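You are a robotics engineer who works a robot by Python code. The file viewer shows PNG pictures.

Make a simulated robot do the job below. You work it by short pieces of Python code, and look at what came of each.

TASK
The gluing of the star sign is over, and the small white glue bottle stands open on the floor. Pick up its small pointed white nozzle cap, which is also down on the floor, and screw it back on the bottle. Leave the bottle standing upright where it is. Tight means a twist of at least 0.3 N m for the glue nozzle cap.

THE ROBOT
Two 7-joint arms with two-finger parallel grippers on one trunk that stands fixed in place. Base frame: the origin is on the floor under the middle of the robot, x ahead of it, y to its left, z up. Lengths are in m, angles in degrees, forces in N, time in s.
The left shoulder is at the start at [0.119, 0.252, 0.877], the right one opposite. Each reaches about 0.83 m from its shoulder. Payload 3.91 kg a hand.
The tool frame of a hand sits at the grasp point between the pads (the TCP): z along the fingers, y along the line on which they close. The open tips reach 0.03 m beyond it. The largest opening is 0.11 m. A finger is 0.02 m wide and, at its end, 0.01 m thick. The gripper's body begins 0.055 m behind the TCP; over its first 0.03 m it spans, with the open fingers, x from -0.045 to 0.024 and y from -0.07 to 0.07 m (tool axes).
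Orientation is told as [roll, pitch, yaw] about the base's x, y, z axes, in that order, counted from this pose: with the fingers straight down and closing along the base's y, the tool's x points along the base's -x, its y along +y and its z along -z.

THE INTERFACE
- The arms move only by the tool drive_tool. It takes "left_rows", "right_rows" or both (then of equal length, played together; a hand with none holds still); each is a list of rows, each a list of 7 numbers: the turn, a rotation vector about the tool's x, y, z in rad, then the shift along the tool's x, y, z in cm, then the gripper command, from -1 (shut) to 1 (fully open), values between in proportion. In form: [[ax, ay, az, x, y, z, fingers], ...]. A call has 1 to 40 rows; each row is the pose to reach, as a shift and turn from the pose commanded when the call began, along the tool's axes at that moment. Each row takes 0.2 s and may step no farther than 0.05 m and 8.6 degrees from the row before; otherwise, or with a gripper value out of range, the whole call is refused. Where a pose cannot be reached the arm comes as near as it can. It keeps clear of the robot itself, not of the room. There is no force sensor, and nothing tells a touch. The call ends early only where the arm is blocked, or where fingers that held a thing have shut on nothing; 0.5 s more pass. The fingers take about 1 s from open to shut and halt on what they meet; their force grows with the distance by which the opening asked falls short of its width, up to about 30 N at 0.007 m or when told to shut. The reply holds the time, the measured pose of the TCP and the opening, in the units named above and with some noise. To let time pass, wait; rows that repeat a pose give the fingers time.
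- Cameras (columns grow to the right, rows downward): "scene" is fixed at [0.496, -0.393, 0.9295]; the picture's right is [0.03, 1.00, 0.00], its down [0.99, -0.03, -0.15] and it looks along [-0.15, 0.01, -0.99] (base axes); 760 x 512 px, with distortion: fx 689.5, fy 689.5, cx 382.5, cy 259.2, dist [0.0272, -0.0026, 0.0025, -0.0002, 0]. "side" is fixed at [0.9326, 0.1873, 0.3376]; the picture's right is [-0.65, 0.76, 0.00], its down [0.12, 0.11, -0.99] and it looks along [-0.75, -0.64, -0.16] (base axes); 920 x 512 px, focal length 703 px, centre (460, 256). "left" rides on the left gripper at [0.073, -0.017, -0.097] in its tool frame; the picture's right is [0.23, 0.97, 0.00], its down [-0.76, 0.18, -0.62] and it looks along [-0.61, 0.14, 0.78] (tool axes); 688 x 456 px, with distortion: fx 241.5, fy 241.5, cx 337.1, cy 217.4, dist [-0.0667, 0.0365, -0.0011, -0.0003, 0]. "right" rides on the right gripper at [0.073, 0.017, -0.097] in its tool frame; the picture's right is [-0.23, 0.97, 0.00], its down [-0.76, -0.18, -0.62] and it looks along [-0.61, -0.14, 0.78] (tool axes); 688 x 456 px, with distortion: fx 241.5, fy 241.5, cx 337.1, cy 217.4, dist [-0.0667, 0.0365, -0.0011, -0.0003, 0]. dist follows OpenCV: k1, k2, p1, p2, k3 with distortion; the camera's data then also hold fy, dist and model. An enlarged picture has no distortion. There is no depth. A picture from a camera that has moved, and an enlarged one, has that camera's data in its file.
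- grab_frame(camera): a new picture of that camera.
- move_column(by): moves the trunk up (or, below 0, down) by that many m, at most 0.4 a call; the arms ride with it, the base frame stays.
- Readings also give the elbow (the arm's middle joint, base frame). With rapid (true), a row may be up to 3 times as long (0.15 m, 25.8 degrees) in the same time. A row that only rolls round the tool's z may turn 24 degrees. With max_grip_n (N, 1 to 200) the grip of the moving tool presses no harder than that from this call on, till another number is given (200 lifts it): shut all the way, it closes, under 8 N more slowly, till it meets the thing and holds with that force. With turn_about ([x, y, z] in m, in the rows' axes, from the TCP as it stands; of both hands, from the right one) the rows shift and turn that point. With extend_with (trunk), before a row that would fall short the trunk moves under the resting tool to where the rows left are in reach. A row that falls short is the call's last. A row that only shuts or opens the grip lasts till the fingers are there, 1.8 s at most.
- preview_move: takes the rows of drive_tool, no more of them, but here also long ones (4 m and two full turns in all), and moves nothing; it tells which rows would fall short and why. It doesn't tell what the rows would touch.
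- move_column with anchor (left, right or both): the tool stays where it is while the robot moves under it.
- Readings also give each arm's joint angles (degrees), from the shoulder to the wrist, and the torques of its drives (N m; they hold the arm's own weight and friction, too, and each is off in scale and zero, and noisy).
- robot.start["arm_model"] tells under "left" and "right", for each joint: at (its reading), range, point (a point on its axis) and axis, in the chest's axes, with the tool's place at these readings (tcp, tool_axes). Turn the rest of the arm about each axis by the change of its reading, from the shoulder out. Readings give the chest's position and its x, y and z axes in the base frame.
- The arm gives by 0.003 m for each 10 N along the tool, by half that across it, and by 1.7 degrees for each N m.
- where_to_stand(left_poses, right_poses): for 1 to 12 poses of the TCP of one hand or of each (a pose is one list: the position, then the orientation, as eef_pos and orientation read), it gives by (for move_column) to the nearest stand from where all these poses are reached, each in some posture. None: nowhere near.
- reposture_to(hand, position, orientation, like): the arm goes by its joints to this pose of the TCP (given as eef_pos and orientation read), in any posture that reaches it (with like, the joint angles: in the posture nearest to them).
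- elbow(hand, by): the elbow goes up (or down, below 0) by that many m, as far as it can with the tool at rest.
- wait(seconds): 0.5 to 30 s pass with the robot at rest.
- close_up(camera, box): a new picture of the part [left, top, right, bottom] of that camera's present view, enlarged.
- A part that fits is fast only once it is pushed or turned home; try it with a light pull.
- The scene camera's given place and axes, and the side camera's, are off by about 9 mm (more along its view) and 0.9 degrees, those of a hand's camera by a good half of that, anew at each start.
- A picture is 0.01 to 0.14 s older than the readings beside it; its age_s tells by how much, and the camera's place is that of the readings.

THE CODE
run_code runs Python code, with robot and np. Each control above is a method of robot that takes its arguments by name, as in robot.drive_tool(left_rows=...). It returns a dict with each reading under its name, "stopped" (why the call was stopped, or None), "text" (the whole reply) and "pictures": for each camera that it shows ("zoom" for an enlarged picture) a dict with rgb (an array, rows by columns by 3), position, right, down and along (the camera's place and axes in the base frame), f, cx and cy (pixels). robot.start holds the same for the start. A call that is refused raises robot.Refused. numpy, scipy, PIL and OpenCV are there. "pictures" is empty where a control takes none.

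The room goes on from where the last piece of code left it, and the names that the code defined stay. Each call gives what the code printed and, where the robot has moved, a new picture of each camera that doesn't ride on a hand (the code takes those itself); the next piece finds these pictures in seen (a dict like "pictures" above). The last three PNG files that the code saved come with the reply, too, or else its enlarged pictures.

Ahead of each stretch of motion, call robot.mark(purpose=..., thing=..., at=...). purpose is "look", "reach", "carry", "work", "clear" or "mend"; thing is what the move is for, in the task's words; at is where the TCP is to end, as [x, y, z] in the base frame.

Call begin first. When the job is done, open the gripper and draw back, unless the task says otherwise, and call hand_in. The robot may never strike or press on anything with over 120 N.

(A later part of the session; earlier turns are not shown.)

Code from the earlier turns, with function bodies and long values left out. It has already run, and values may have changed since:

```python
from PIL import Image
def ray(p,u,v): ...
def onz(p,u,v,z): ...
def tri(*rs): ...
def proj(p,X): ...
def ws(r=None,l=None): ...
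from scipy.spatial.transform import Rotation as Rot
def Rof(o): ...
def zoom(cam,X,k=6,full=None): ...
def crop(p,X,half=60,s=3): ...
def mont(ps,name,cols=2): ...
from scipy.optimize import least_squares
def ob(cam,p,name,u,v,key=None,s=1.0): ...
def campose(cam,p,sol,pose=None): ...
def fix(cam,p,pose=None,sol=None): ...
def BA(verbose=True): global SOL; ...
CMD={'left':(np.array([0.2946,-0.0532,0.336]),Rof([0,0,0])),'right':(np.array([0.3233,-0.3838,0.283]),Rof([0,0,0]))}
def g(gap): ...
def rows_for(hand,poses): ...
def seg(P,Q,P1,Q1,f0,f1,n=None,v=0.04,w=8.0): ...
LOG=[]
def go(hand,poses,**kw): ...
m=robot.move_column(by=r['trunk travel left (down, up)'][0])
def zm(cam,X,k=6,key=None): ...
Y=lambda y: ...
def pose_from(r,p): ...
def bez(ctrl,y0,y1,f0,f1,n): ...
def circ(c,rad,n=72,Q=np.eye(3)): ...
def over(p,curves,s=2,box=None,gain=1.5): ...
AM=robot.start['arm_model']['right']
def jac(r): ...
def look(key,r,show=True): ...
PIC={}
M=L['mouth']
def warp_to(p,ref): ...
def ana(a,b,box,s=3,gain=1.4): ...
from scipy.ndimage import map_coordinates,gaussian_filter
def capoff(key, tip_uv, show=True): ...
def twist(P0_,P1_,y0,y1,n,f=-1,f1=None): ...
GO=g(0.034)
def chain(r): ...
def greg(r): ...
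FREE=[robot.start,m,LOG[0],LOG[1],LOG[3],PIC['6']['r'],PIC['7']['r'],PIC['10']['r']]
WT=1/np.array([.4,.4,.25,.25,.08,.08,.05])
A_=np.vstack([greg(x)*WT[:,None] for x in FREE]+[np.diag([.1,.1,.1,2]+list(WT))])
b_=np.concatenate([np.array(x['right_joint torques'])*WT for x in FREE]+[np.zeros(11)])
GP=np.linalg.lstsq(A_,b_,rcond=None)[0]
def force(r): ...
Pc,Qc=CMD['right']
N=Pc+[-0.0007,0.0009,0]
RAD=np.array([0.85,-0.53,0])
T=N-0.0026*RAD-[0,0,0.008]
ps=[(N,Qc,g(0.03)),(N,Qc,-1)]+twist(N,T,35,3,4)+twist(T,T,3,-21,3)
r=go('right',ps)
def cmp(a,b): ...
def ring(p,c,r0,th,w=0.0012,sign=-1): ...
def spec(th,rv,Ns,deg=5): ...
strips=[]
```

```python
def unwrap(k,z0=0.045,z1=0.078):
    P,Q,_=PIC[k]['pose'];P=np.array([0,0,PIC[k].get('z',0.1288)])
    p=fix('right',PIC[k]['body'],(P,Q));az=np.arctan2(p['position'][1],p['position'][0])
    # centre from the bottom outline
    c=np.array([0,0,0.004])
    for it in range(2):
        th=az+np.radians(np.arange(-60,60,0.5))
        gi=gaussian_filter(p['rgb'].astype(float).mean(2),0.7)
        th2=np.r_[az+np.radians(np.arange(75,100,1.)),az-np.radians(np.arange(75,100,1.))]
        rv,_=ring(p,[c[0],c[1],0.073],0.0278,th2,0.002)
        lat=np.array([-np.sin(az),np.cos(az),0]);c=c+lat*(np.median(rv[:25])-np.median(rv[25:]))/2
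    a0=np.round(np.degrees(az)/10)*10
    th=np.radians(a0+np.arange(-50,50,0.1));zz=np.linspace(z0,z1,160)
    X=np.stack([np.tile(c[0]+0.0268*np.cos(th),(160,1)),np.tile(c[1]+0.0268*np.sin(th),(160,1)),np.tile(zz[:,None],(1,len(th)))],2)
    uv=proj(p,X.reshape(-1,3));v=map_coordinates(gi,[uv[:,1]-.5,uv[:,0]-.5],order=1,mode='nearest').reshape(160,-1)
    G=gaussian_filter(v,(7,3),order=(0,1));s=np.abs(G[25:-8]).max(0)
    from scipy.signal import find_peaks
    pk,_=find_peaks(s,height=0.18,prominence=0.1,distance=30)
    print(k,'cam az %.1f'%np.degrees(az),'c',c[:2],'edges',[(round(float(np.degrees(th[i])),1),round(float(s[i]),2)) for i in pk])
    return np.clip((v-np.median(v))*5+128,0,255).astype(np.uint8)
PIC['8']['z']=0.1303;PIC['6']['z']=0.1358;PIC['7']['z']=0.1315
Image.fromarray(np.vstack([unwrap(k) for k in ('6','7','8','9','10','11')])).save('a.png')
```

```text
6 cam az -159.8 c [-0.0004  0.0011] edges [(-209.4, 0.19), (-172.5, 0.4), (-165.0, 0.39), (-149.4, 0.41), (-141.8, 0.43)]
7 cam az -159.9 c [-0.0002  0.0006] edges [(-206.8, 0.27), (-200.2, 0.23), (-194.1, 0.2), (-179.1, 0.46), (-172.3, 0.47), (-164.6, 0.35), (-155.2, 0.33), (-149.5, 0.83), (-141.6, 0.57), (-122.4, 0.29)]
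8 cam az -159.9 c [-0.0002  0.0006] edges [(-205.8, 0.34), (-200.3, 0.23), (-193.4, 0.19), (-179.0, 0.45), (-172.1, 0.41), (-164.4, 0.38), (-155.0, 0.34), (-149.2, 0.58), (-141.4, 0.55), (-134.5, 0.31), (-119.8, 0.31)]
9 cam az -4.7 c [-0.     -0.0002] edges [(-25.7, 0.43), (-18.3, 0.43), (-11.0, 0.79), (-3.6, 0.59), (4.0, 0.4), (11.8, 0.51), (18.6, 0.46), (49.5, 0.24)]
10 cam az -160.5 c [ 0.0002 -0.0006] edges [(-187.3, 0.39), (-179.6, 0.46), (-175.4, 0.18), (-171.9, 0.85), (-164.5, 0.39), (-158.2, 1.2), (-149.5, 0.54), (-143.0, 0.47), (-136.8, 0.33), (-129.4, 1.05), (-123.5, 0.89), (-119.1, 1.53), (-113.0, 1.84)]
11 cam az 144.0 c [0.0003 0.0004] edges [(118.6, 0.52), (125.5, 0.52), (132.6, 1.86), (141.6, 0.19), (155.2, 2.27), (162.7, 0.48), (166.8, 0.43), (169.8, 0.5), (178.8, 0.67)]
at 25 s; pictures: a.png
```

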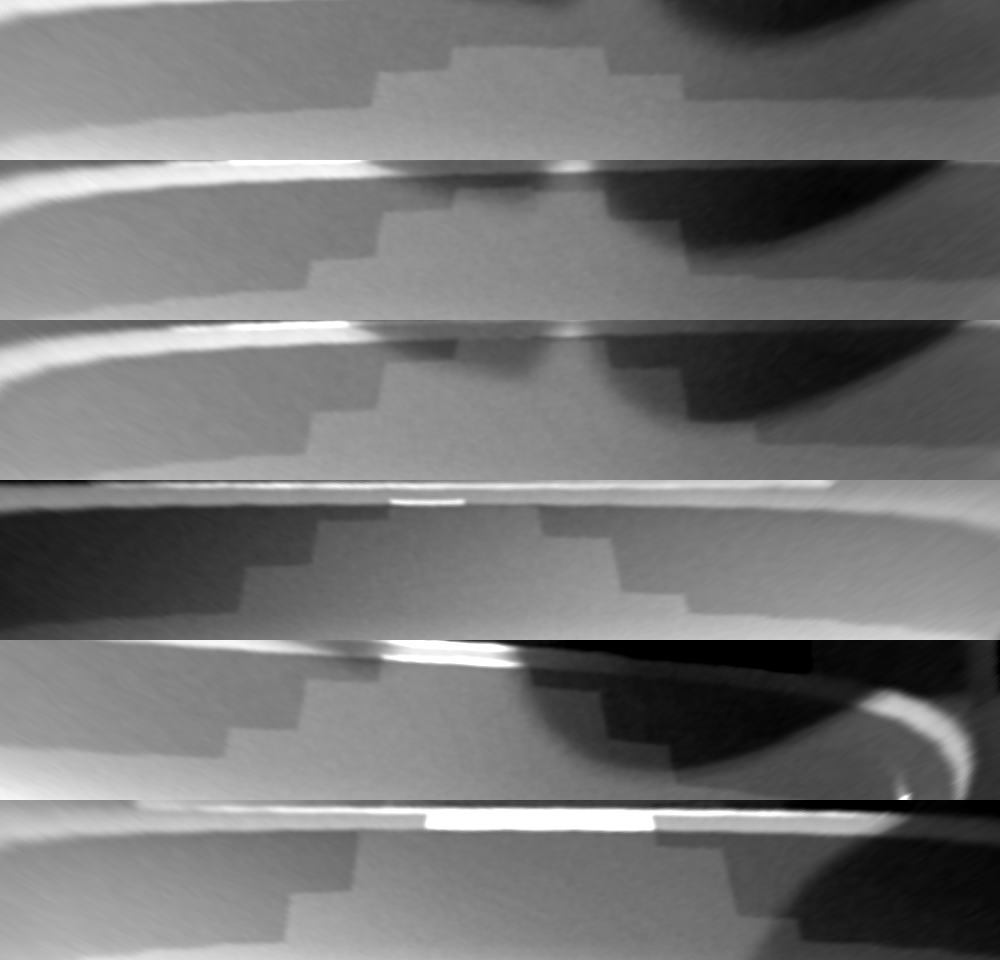

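```python
from scipy.signal import find_peaks
def phase(k,ct=(0.0,0.0004)):
    P,Q,_=PIC[k]['pose'];P=np.array([0,0,0.1288]);c=Q@[ct[0],ct[1],0.06]
    p=fix('right',PIC[k]['body'],(P,Q));az=np.degrees(np.arctan2(*(p['position']-c)[1::-1]))
    gi=gaussian_filter(p['rgb'].astype(float).mean(2),0.7)
    th=np.radians(az+np.arange(-35,35,0.1));zz=np.linspace(0.045,0.078,160)
    X=np.stack([np.tile(c[0]+0.0268*np.cos(th),(160,1)),np.tile(c[1]+0.0268*np.sin(th),(160,1)),np.tile(zz[:,None],(1,len(th)))],2)
    uv=proj(p,X.reshape(-1,3));v=map_coordinates(gi,[uv[:,1]-.5,uv[:,0]-.5],order=1,mode='nearest').reshape(160,-1)
    G=np.abs(gaussian_filter(v,(7,2.5),order=(0,1))-gaussian_filter(v,(7,10),order=(0,1)))[25:-8].max(0)
    s=np.clip(G-0.15,0,0.25)[90:-90];z=(s*np.exp(48j*th[90:-90])).sum()/s.sum()
    PIC[k]['strip']=np.clip((v-np.median(v))*5+128,0,255).astype(np.uint8)
    return np.degrees(np.angle(z))/48%7.5,abs(z)
print([(k,np.round(phase(k),2)) for k in ('8','9','11')])
YAW=-21.;TOT=261.;n=11
Pc,Qc=CMD['right']
T=Pc+[0.0002,0.0004,0]-10*0.00018*RAD-[0,0,10*0.00054]
robot.mark(purpose='work',thing='glue nozzle cap',at=T.tolist())
import io,contextlib
def step(d,T,rows):
    global YAW,TOT,n,r
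    n+=1
    with contextlib.redirect_stdout(io.StringIO()):
        r=go('right',twist(CMD['right'][0],T,YAW,YAW-d,rows));look(str(n),r)
    YAW-=d;TOT+=d
    print(n,'t',r['time'],'total',TOT,'yaw',YAW,r['right_eef_pos'],r['right_orientation'],r['right_finger_gap'],r['stopped'],'phase',np.round(phase(str(n)),2))
    return force(r)
while YAW-26.25>-172:
    ph=phase(str(n))[0]
    F=step(26.25,T,4 if n==11 else 2 if False else 4);T=T-[0,0,0.0002]
    dph=(phase(str(n))[0]-ph+3.75)%7.5-3.75
    if r['stopped'] or r['right_joint torques'][6]>0.17 or abs(dph)>1.5 or np.hypot(*F[:2])>4 or F[2]>-18: break
Image.fromarray(np.vstack([PIC[str(i)]['strip'] for i in range(11,n+1)])).save('c.png');cmp('11',str(n))
```

```text
[('8', array([0.46, 0.97])), ('9', array([5.31, 0.96])), ('11', array([5.55, 0.82]))]
12 t 25.9 total 287.25 yaw -47.25 [0.4943, -0.512, 0.1277] [-0.1, -0.4, -47.0] 0.0221 None phase [5.98 0.84]
push Fx,Fy,Fz, cw twist [  3.34  -2.56 -28.18   0.02] dtau [-8.11 -6.14 -2.23 -5.19 -0.3   0.85  0.03]
b.png cell 800 900
at 26 s; pictures: scene, side, a.png, c.png, b.png
```

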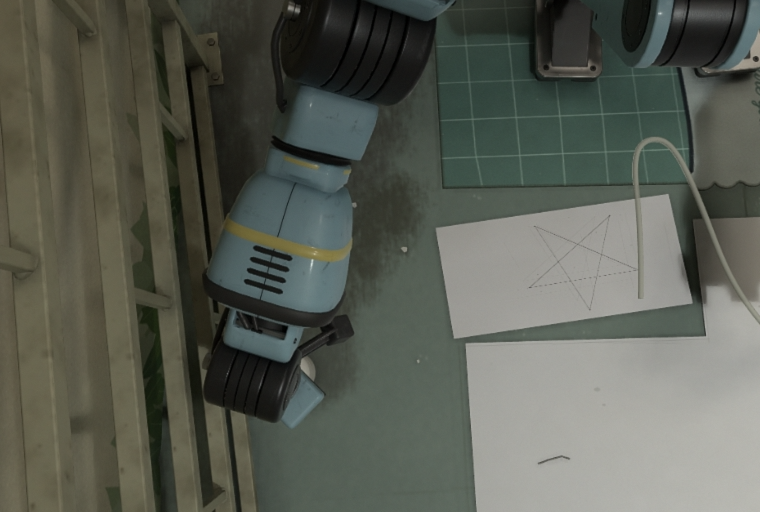

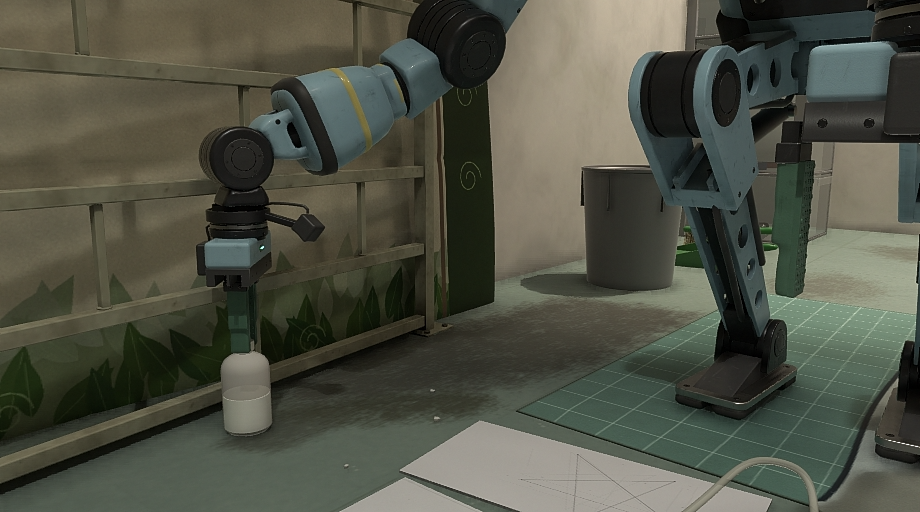

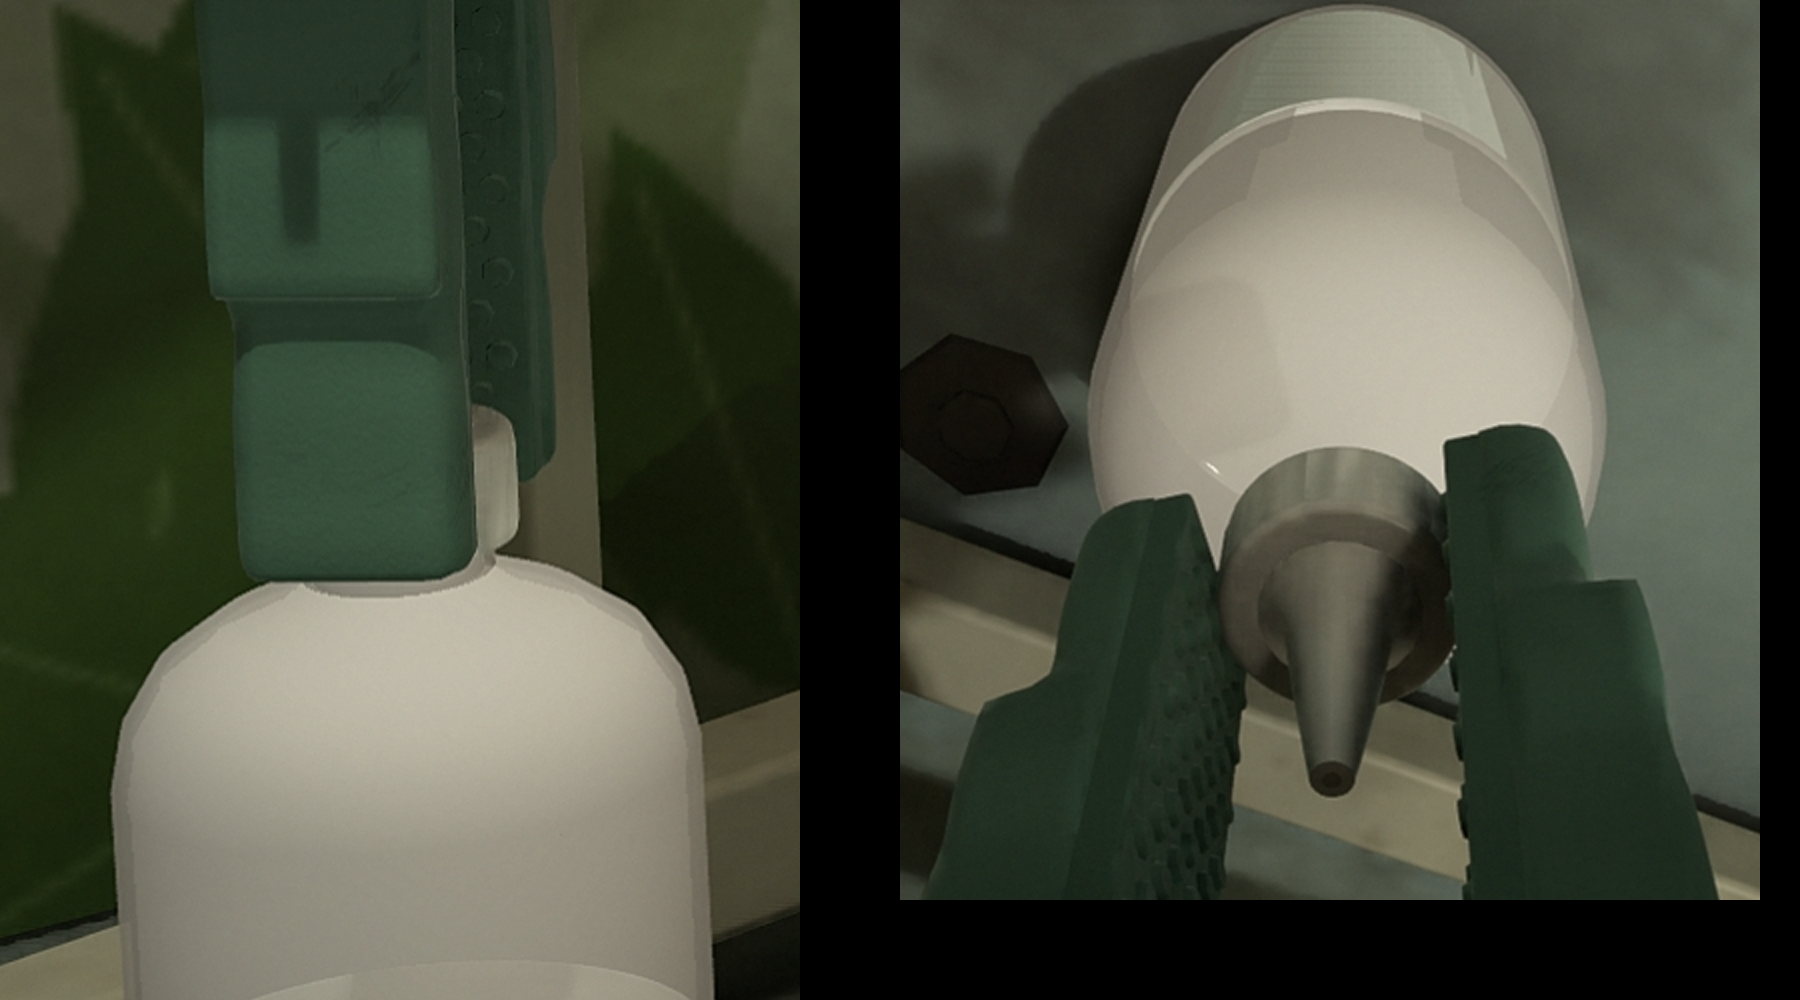

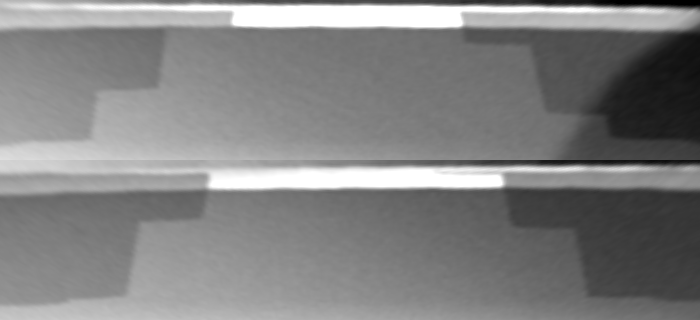

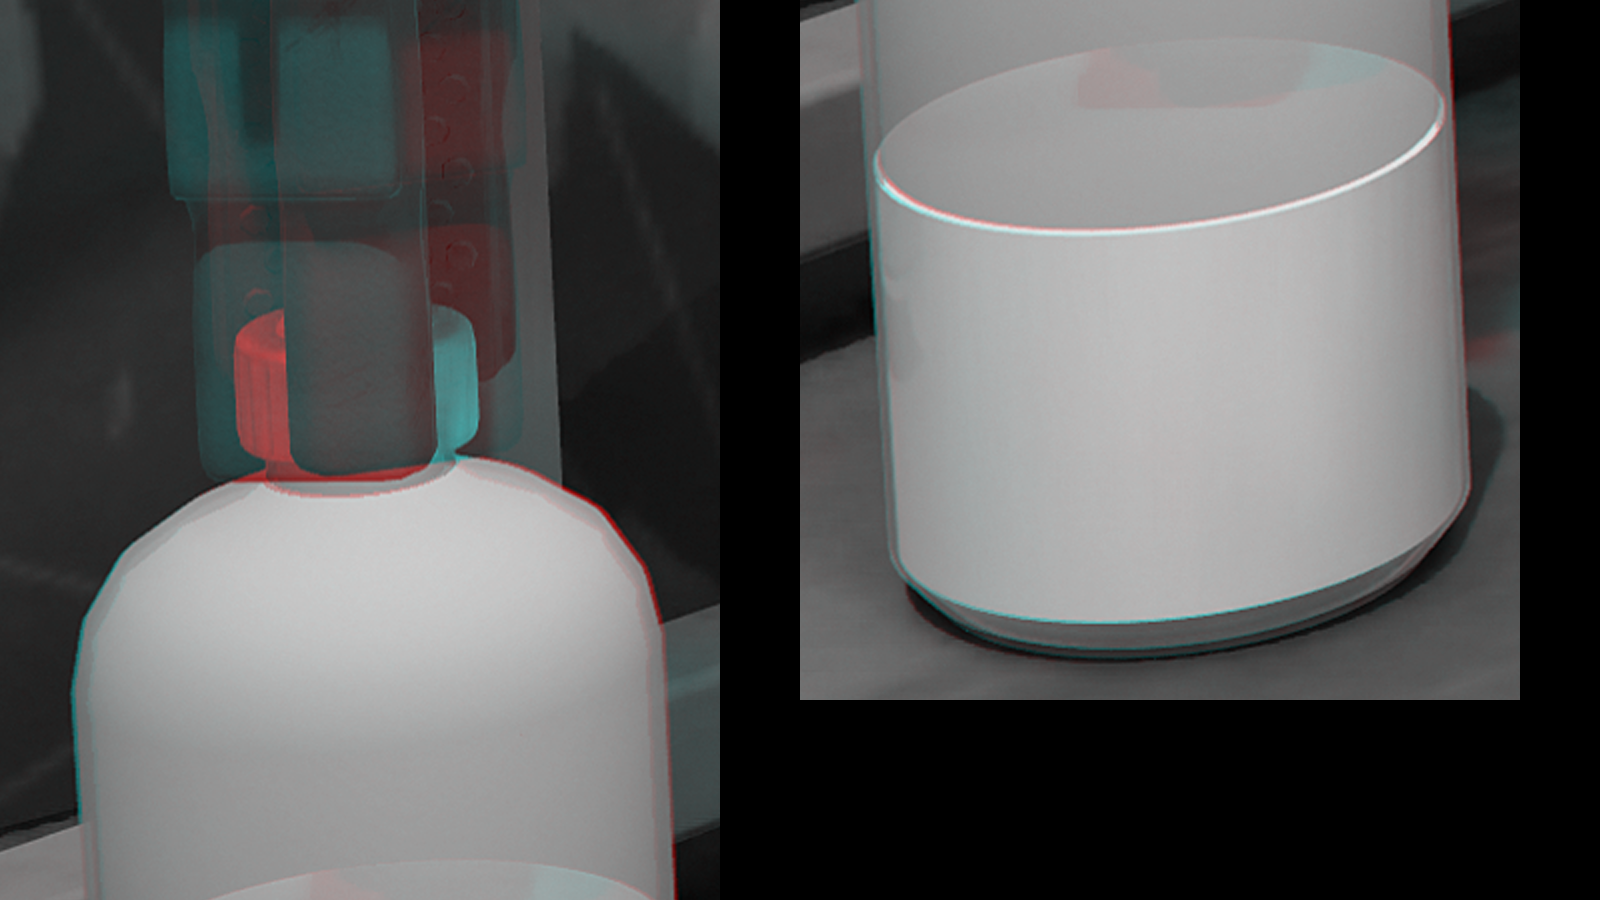

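```python
robot.mark(purpose='work',thing='glue nozzle cap',at=[0.494,-0.5125,0.127])
n0=n
while YAW-26.25>-172:
    ph=phase(str(n))[0]
    T=CMD['right'][0]-np.r_[0.00028*F[:2],0.0002+np.clip((27+F[2])*0.0003,-0.001,0.001)]
    F=step(26.25,T,4)
    dph=(phase(str(n))[0]-ph+3.75)%7.5-3.75
    if r['stopped'] or r['right_joint torques'][6]>0.17 or abs(dph)>1.5 or np.hypot(*F[:2])>5 or F[2]>-18: break
Image.fromarray(np.vstack([PIC[str(i)]['strip'] for i in range(n0,n+1)])).save('c.png');cmp('10',str(n))
```

```text
13 t 27.0 total 313.5 yaw -73.5 [0.4939, -0.5118, 0.1275] [0.2, -0.3, -73.5] 0.0221 None phase [6.35 0.85]
push Fx,Fy,Fz, cw twist [ -1.53   0.54 -24.2    0.05] dtau [-9.54 -6.86 -2.42 -6.37 -0.05 -0.39  0.06]
14 t 28.1 total 339.75 yaw -99.75 [0.4946, -0.5117, 0.1272] [0.1, -0.3, -99.8] 0.0221 None phase [6.21 0.91]
push Fx,Fy,Fz, cw twist [  0.46  -0.64 -24.21   0.05] dtau [-8.66 -6.13 -1.45 -5.78 -0.06  0.14  0.05]
15 t 29.2 total 366.0 yaw -126.0 [0.4953, -0.5108, 0.1286] [0.3, 0.0, -126.0] 0.0221 None phase [6.55 0.86]
push Fx,Fy,Fz, cw twist [  0.76  -1.14 -28.44   0.04] dtau [-9.96 -6.94 -1.16 -6.94 -0.13  0.24  0.04]
16 t 30.3 total 392.25 yaw -152.25 [0.4949, -0.5112, 0.1284] [0.6, 0.5, -152.3] 0.0221 None phase [5.88 0.83]
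push Fx,Fy,Fz, cw twist [ -0.9   -3.67 -26.66   0.04] dtau [-10.47  -4.63  -0.14  -6.74  -0.75   0.22   0.04]
b.png cell 800 900
at 30 s; pictures: scene, side, a.png, c.png, b.png
```

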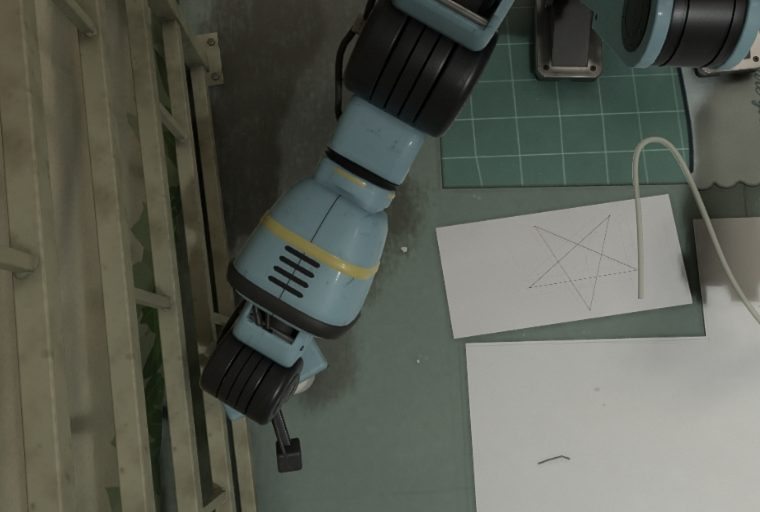

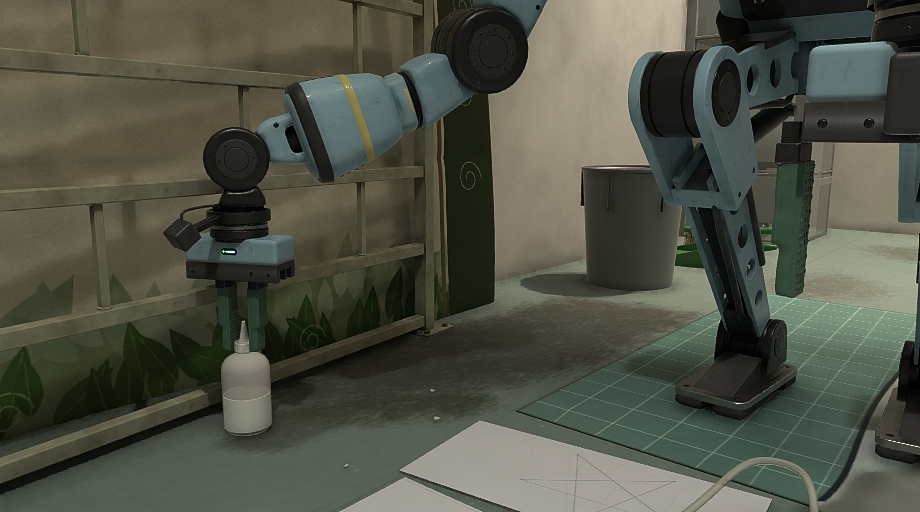

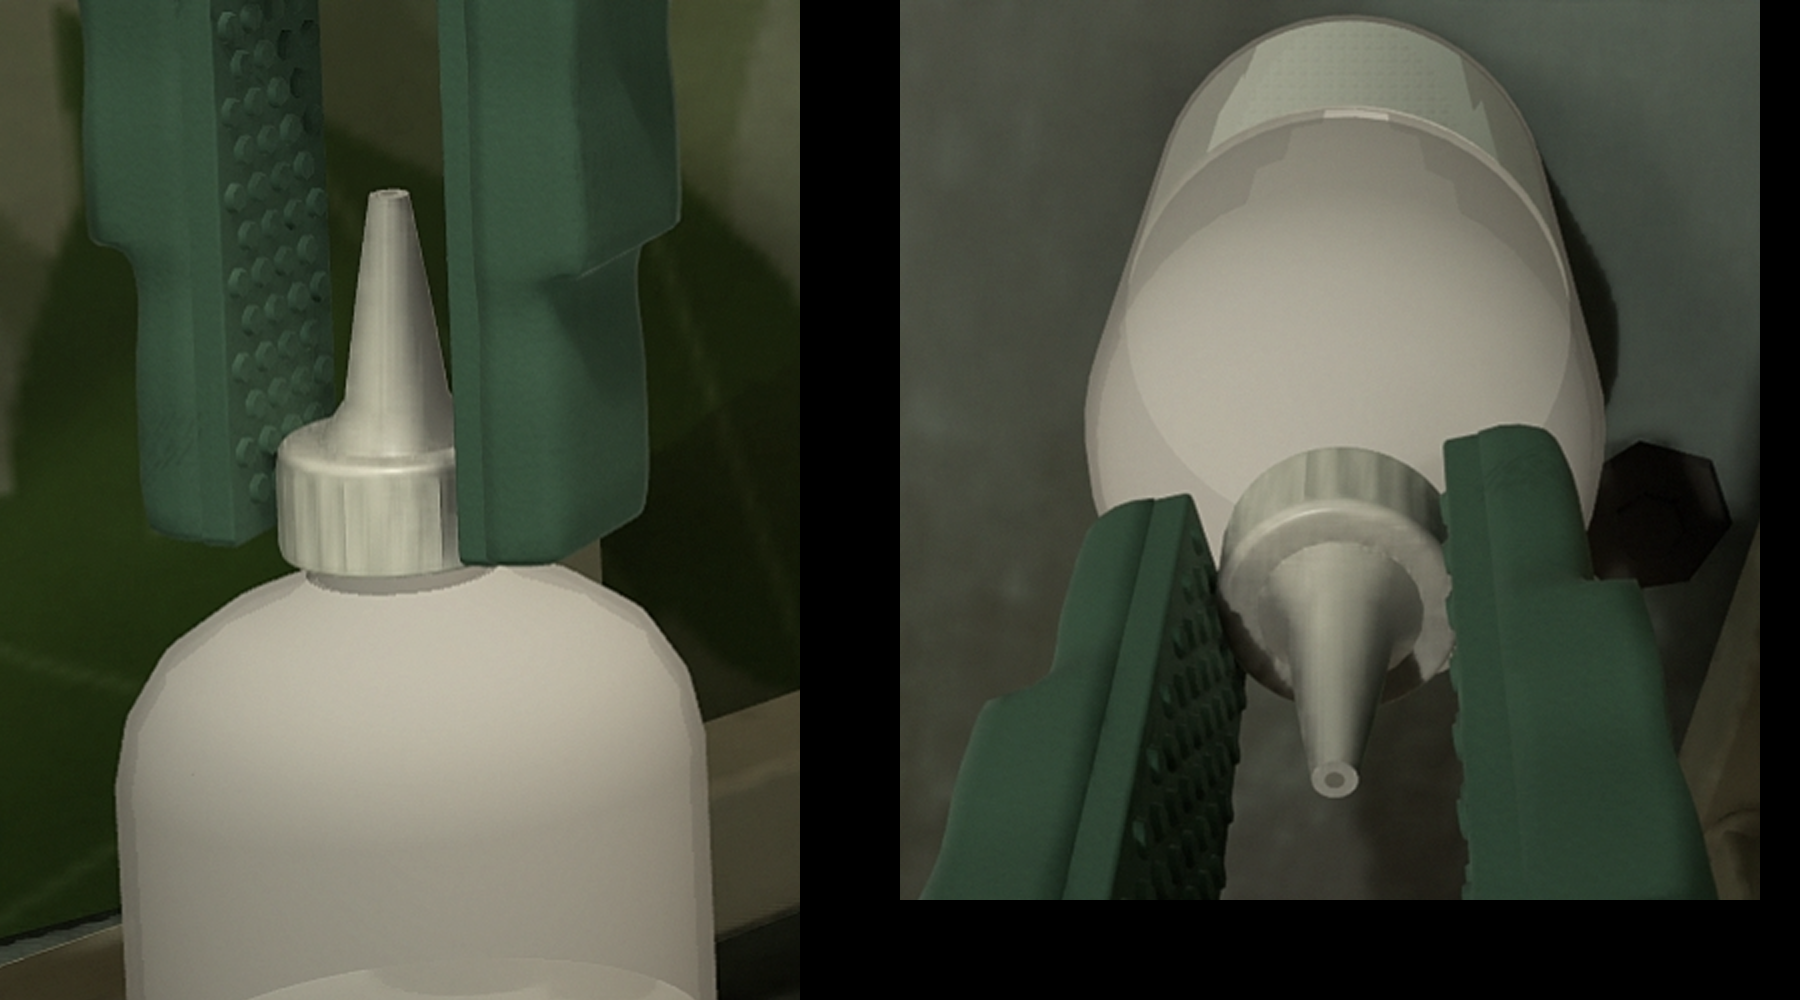

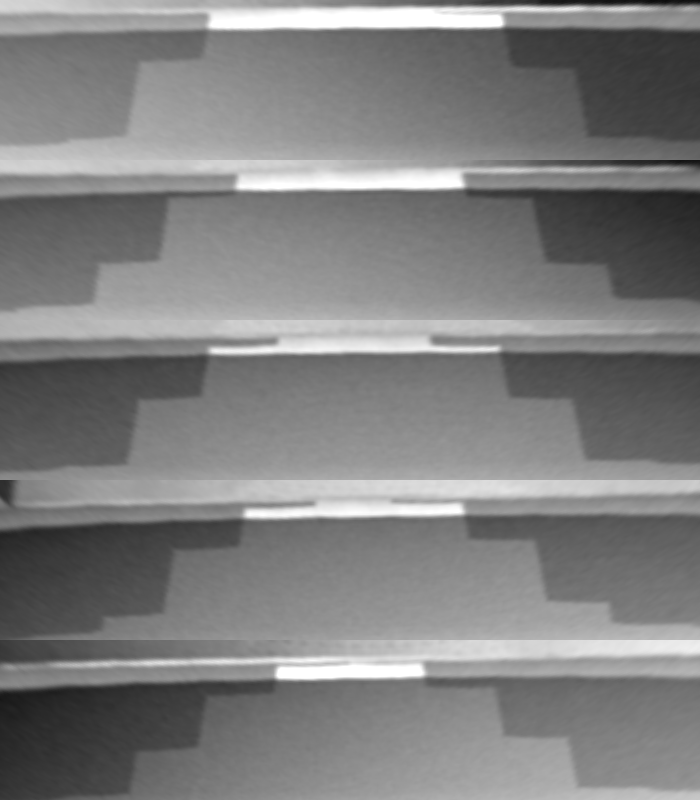

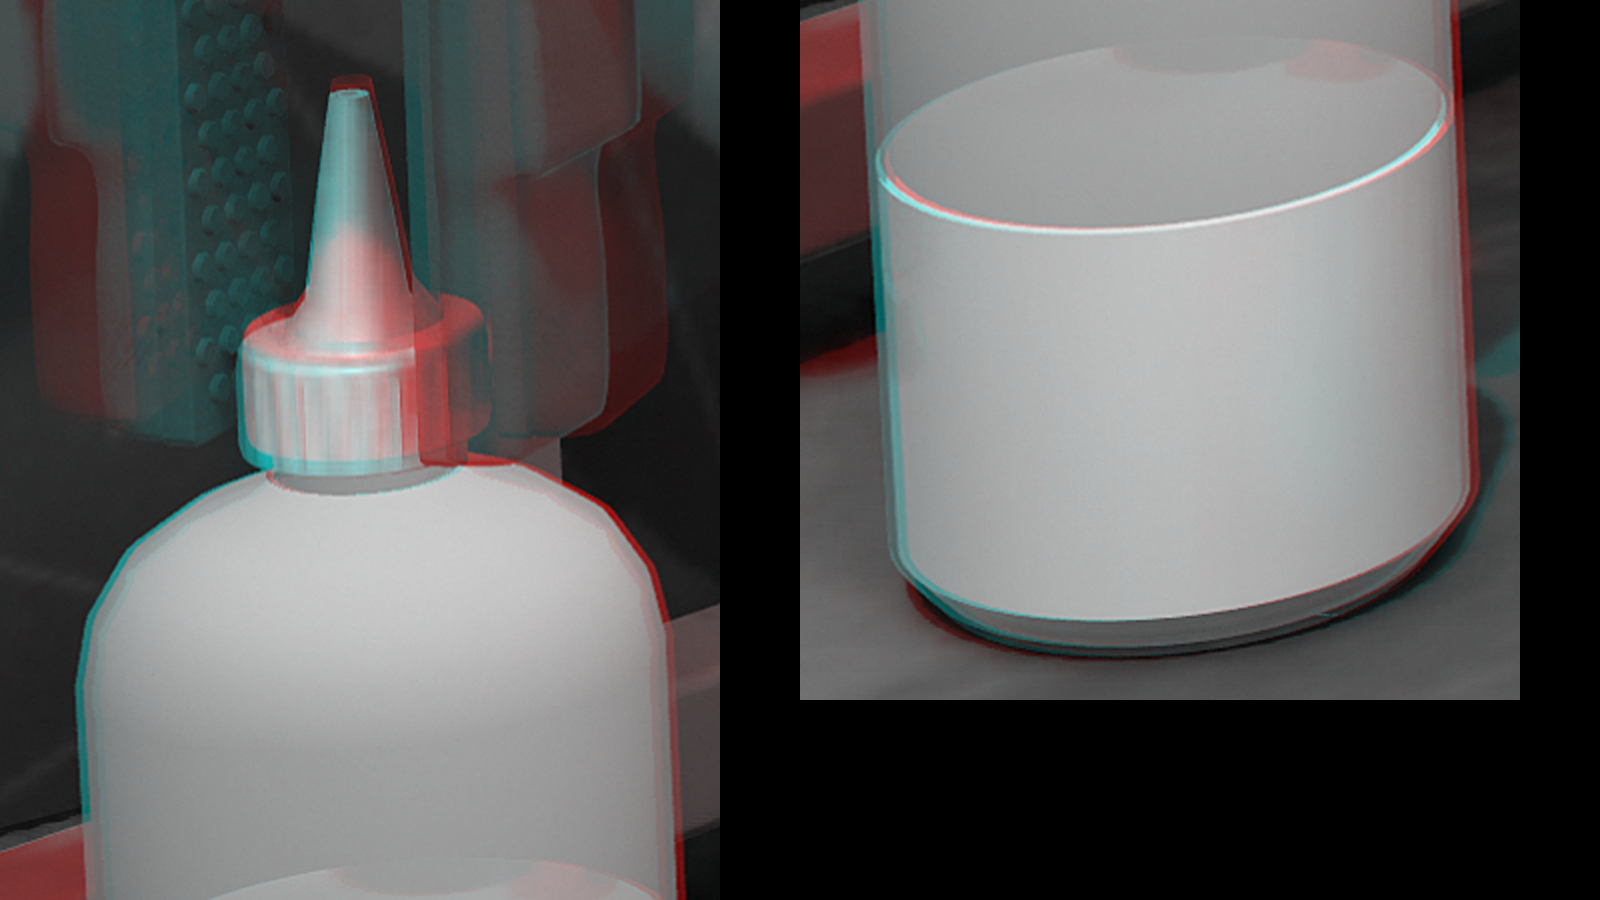

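```python
Pc,Qc=CMD['right'];print(Pc)
U_=np.array([0.4940,-0.5142,0.1265]);N=np.array([0.4936,-0.5136,0.1281])
ps=seg(Pc,Qc,U_,Qc,-1,-1,2)+[(U_,Qc,GO)]+twist(U_,N,YAW,YAW+8,1,GO)+twist(N,N,YAW+8,35,9,GO)
robot.mark(purpose='reach',thing='glue nozzle cap',at=N.tolist())
r=go('right',ps);force(r);YAW=35.;n+=1
look(str(n),r);cmp(str(n-1),str(n));print(n)
```

```text
[ 0.4886 -0.5094  0.1139]
time: 33.5
right_eef_pos: [0.495, -0.5113, 0.1283]
right_orientation: [0.0, 0.0, 35.3]
right_finger_gap: 0.0341
right_joint angles: [60.0, 35.2, -16.0, 50.9, 42.6, -62.5, -47.6]
right_joint torques: [10.48, 9.95, 3.52, 3.81, 0.0, -0.09, 0.0]
right_elbow: [0.2438, -0.4369, 0.4796]
right joints allow a turn about the tool's z of: [270.0, -130.0]
trunk travel left (down, up): [0.0, 0.514]
chest position: [0.1413, 0.0001, 0.7577] 
stopped: None
push Fx,Fy,Fz, cw twist [-0.09  0.56  0.4  -0.01] dtau [ 0.58 -0.4  -0.21  0.    0.08 -0.06 -0.01]
from cam [ 0.4937 -0.5129  0.1259] [ 0.0544 -0.1106 35.3248] reading [ 0.495  -0.5113  0.1283] [0.0, 0.0, 35.3]
a.png cell 900 1000
b.png cell 800 900
17
at 33 s; pictures: scene, side, a.png, b.png
```

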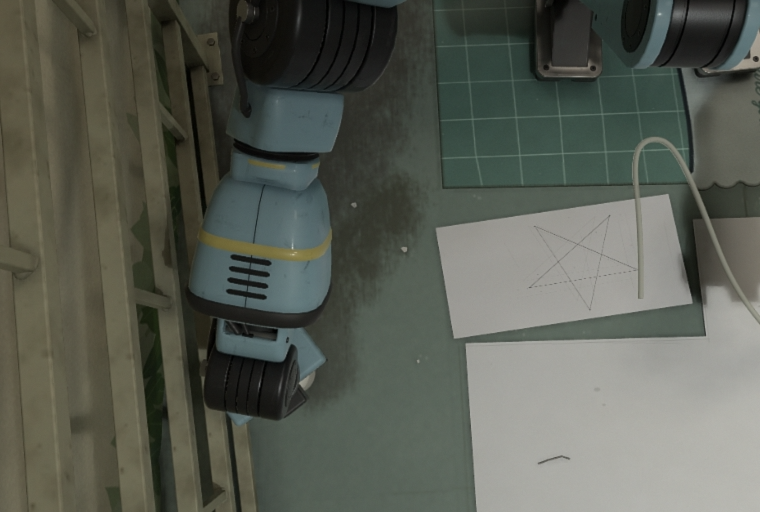

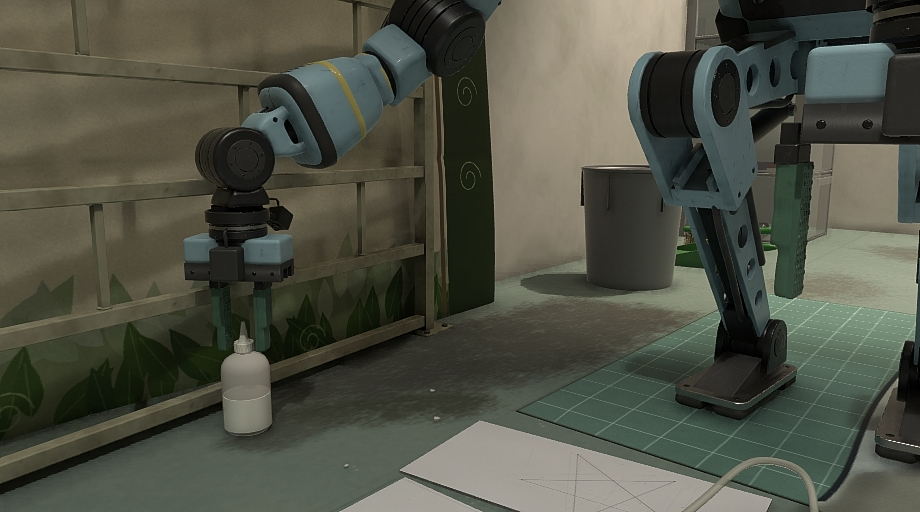

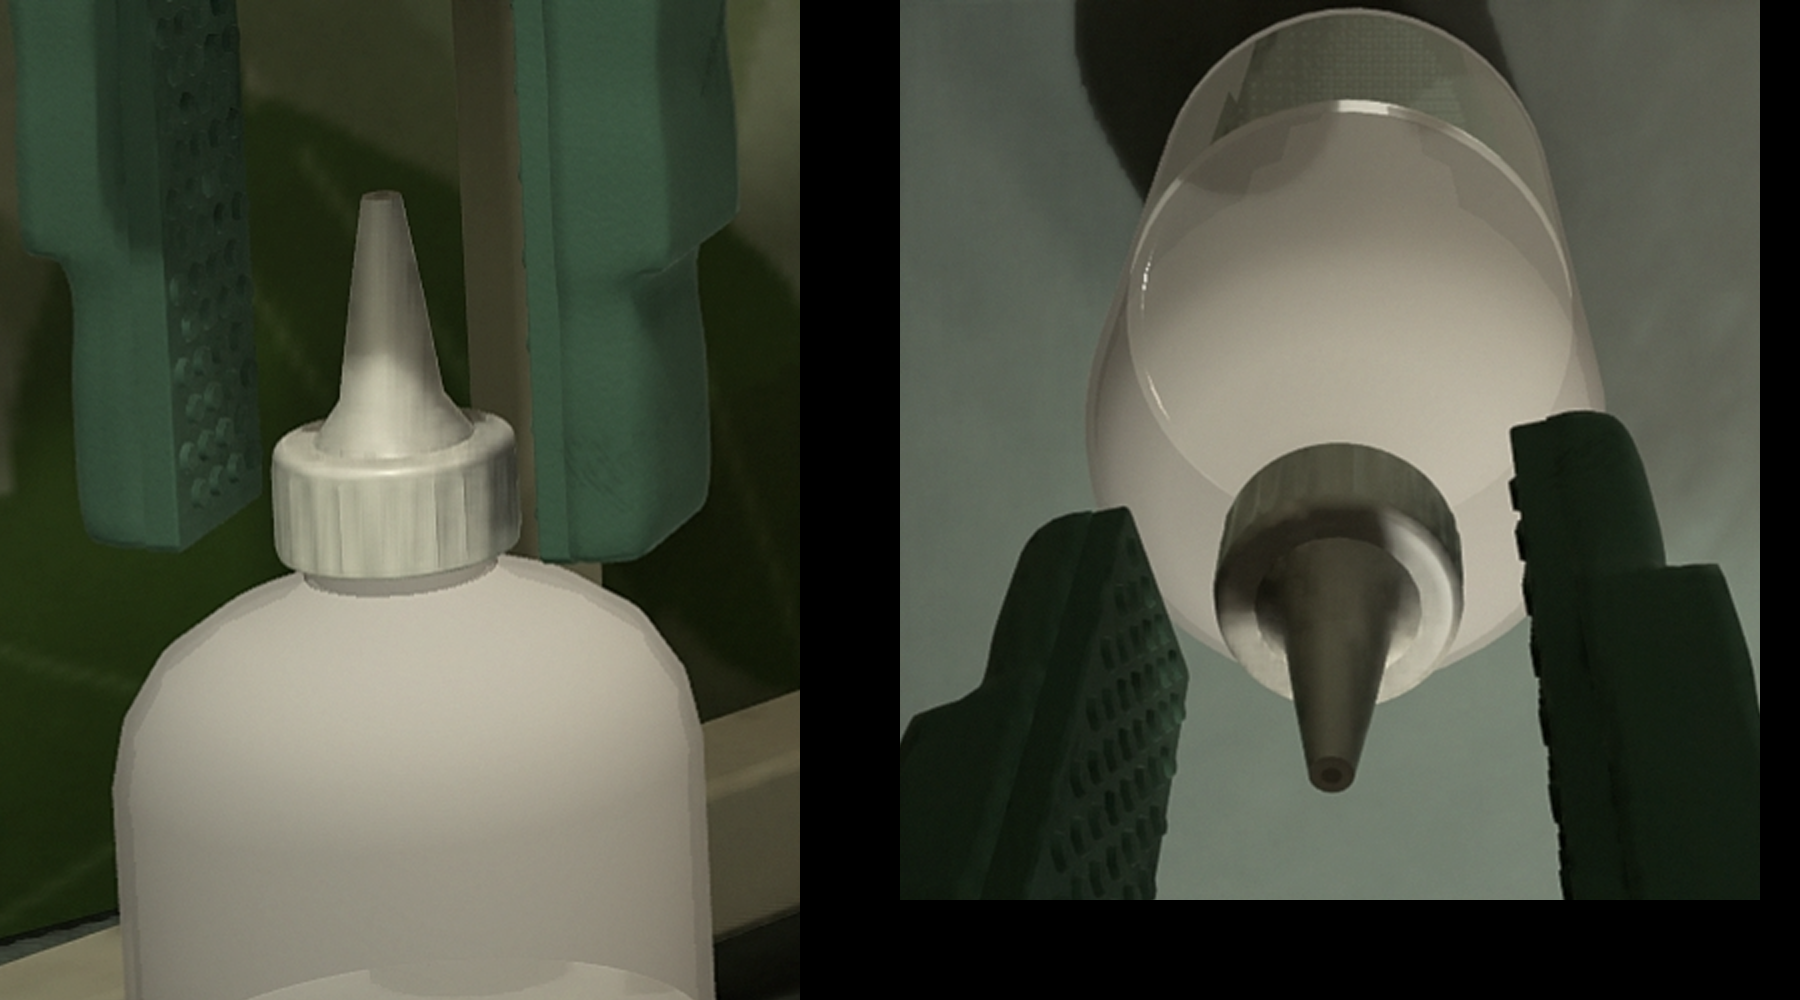

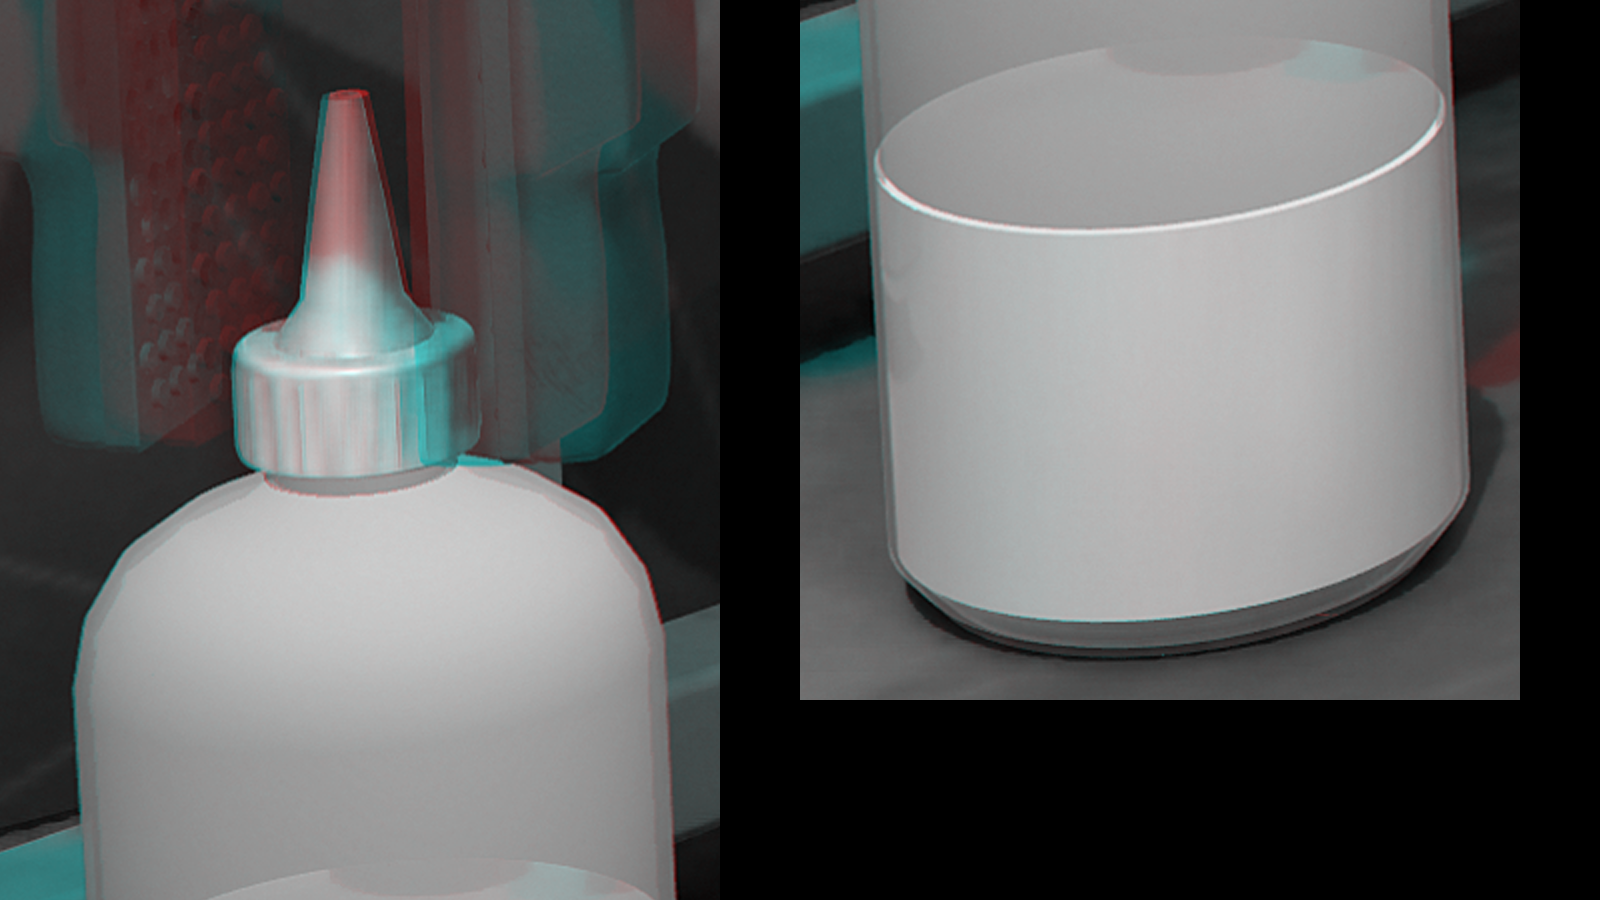

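```python
Pc,Qc=CMD['right']
robot.mark(purpose='work',thing='glue nozzle cap',at=[0.494,-0.5125,0.126])
def step(d,T,rows,pre=[]):
    global YAW,TOT,n,r
    n+=1
    with contextlib.redirect_stdout(io.StringIO()):
        r=go('right',pre+twist(CMD['right'][0],T,YAW,YAW-d,rows));look(str(n),r)
    YAW-=d;TOT+=d
    print(n,'t',r['time'],'total',TOT,'yaw',YAW,r['right_eef_pos'],r['right_orientation'],r['right_finger_gap'],r['stopped'],'phase',np.round(phase(str(n)),2))
    return force(r)
n0=n;print('phase',phase(str(n)))
while YAW-26.25>-176:
    ph=phase(str(n))[0]
    if n==n0: F=step(26.25,np.array([0.4888,-0.5101,0.114]),5,[(Pc,Qc,-1)])
    else:
        T=CMD['right'][0]-np.r_[0.00018*F[:2],0.0002+np.clip((28+F[2])*0.0003,-0.001,0.001)]
        F=step(26.25,T,4)
    dph=(phase(str(n))[0]-ph+3.75)%7.5-3.75
    if r['stopped'] or r['right_joint torques'][6]>0.15 or abs(dph)>1.5 or np.hypot(*F[:2])>5.5 or F[2]>-18: break
Image.fromarray(np.vstack([PIC[str(i)]['strip'] for i in range(n0,n+1)])).save('c.png');cmp(str(n0),str(n))
```

```text
phase (np.float64(6.51416347202203), np.float64(0.4260095930068204))
18 t 35.3 total 418.5 yaw 8.75 [0.4945, -0.5127, 0.126] [0.0, -0.2, 8.9] 0.022 None phase [3.72 0.79]
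push Fx,Fy,Fz, cw twist [  2.31   0.95 -25.43   0.01] dtau [-7.64 -7.65 -3.22 -3.79  0.21  0.42  0.02]
b.png cell 800 900
at 35 s; pictures: scene, side, a.png, c.png, b.png
```

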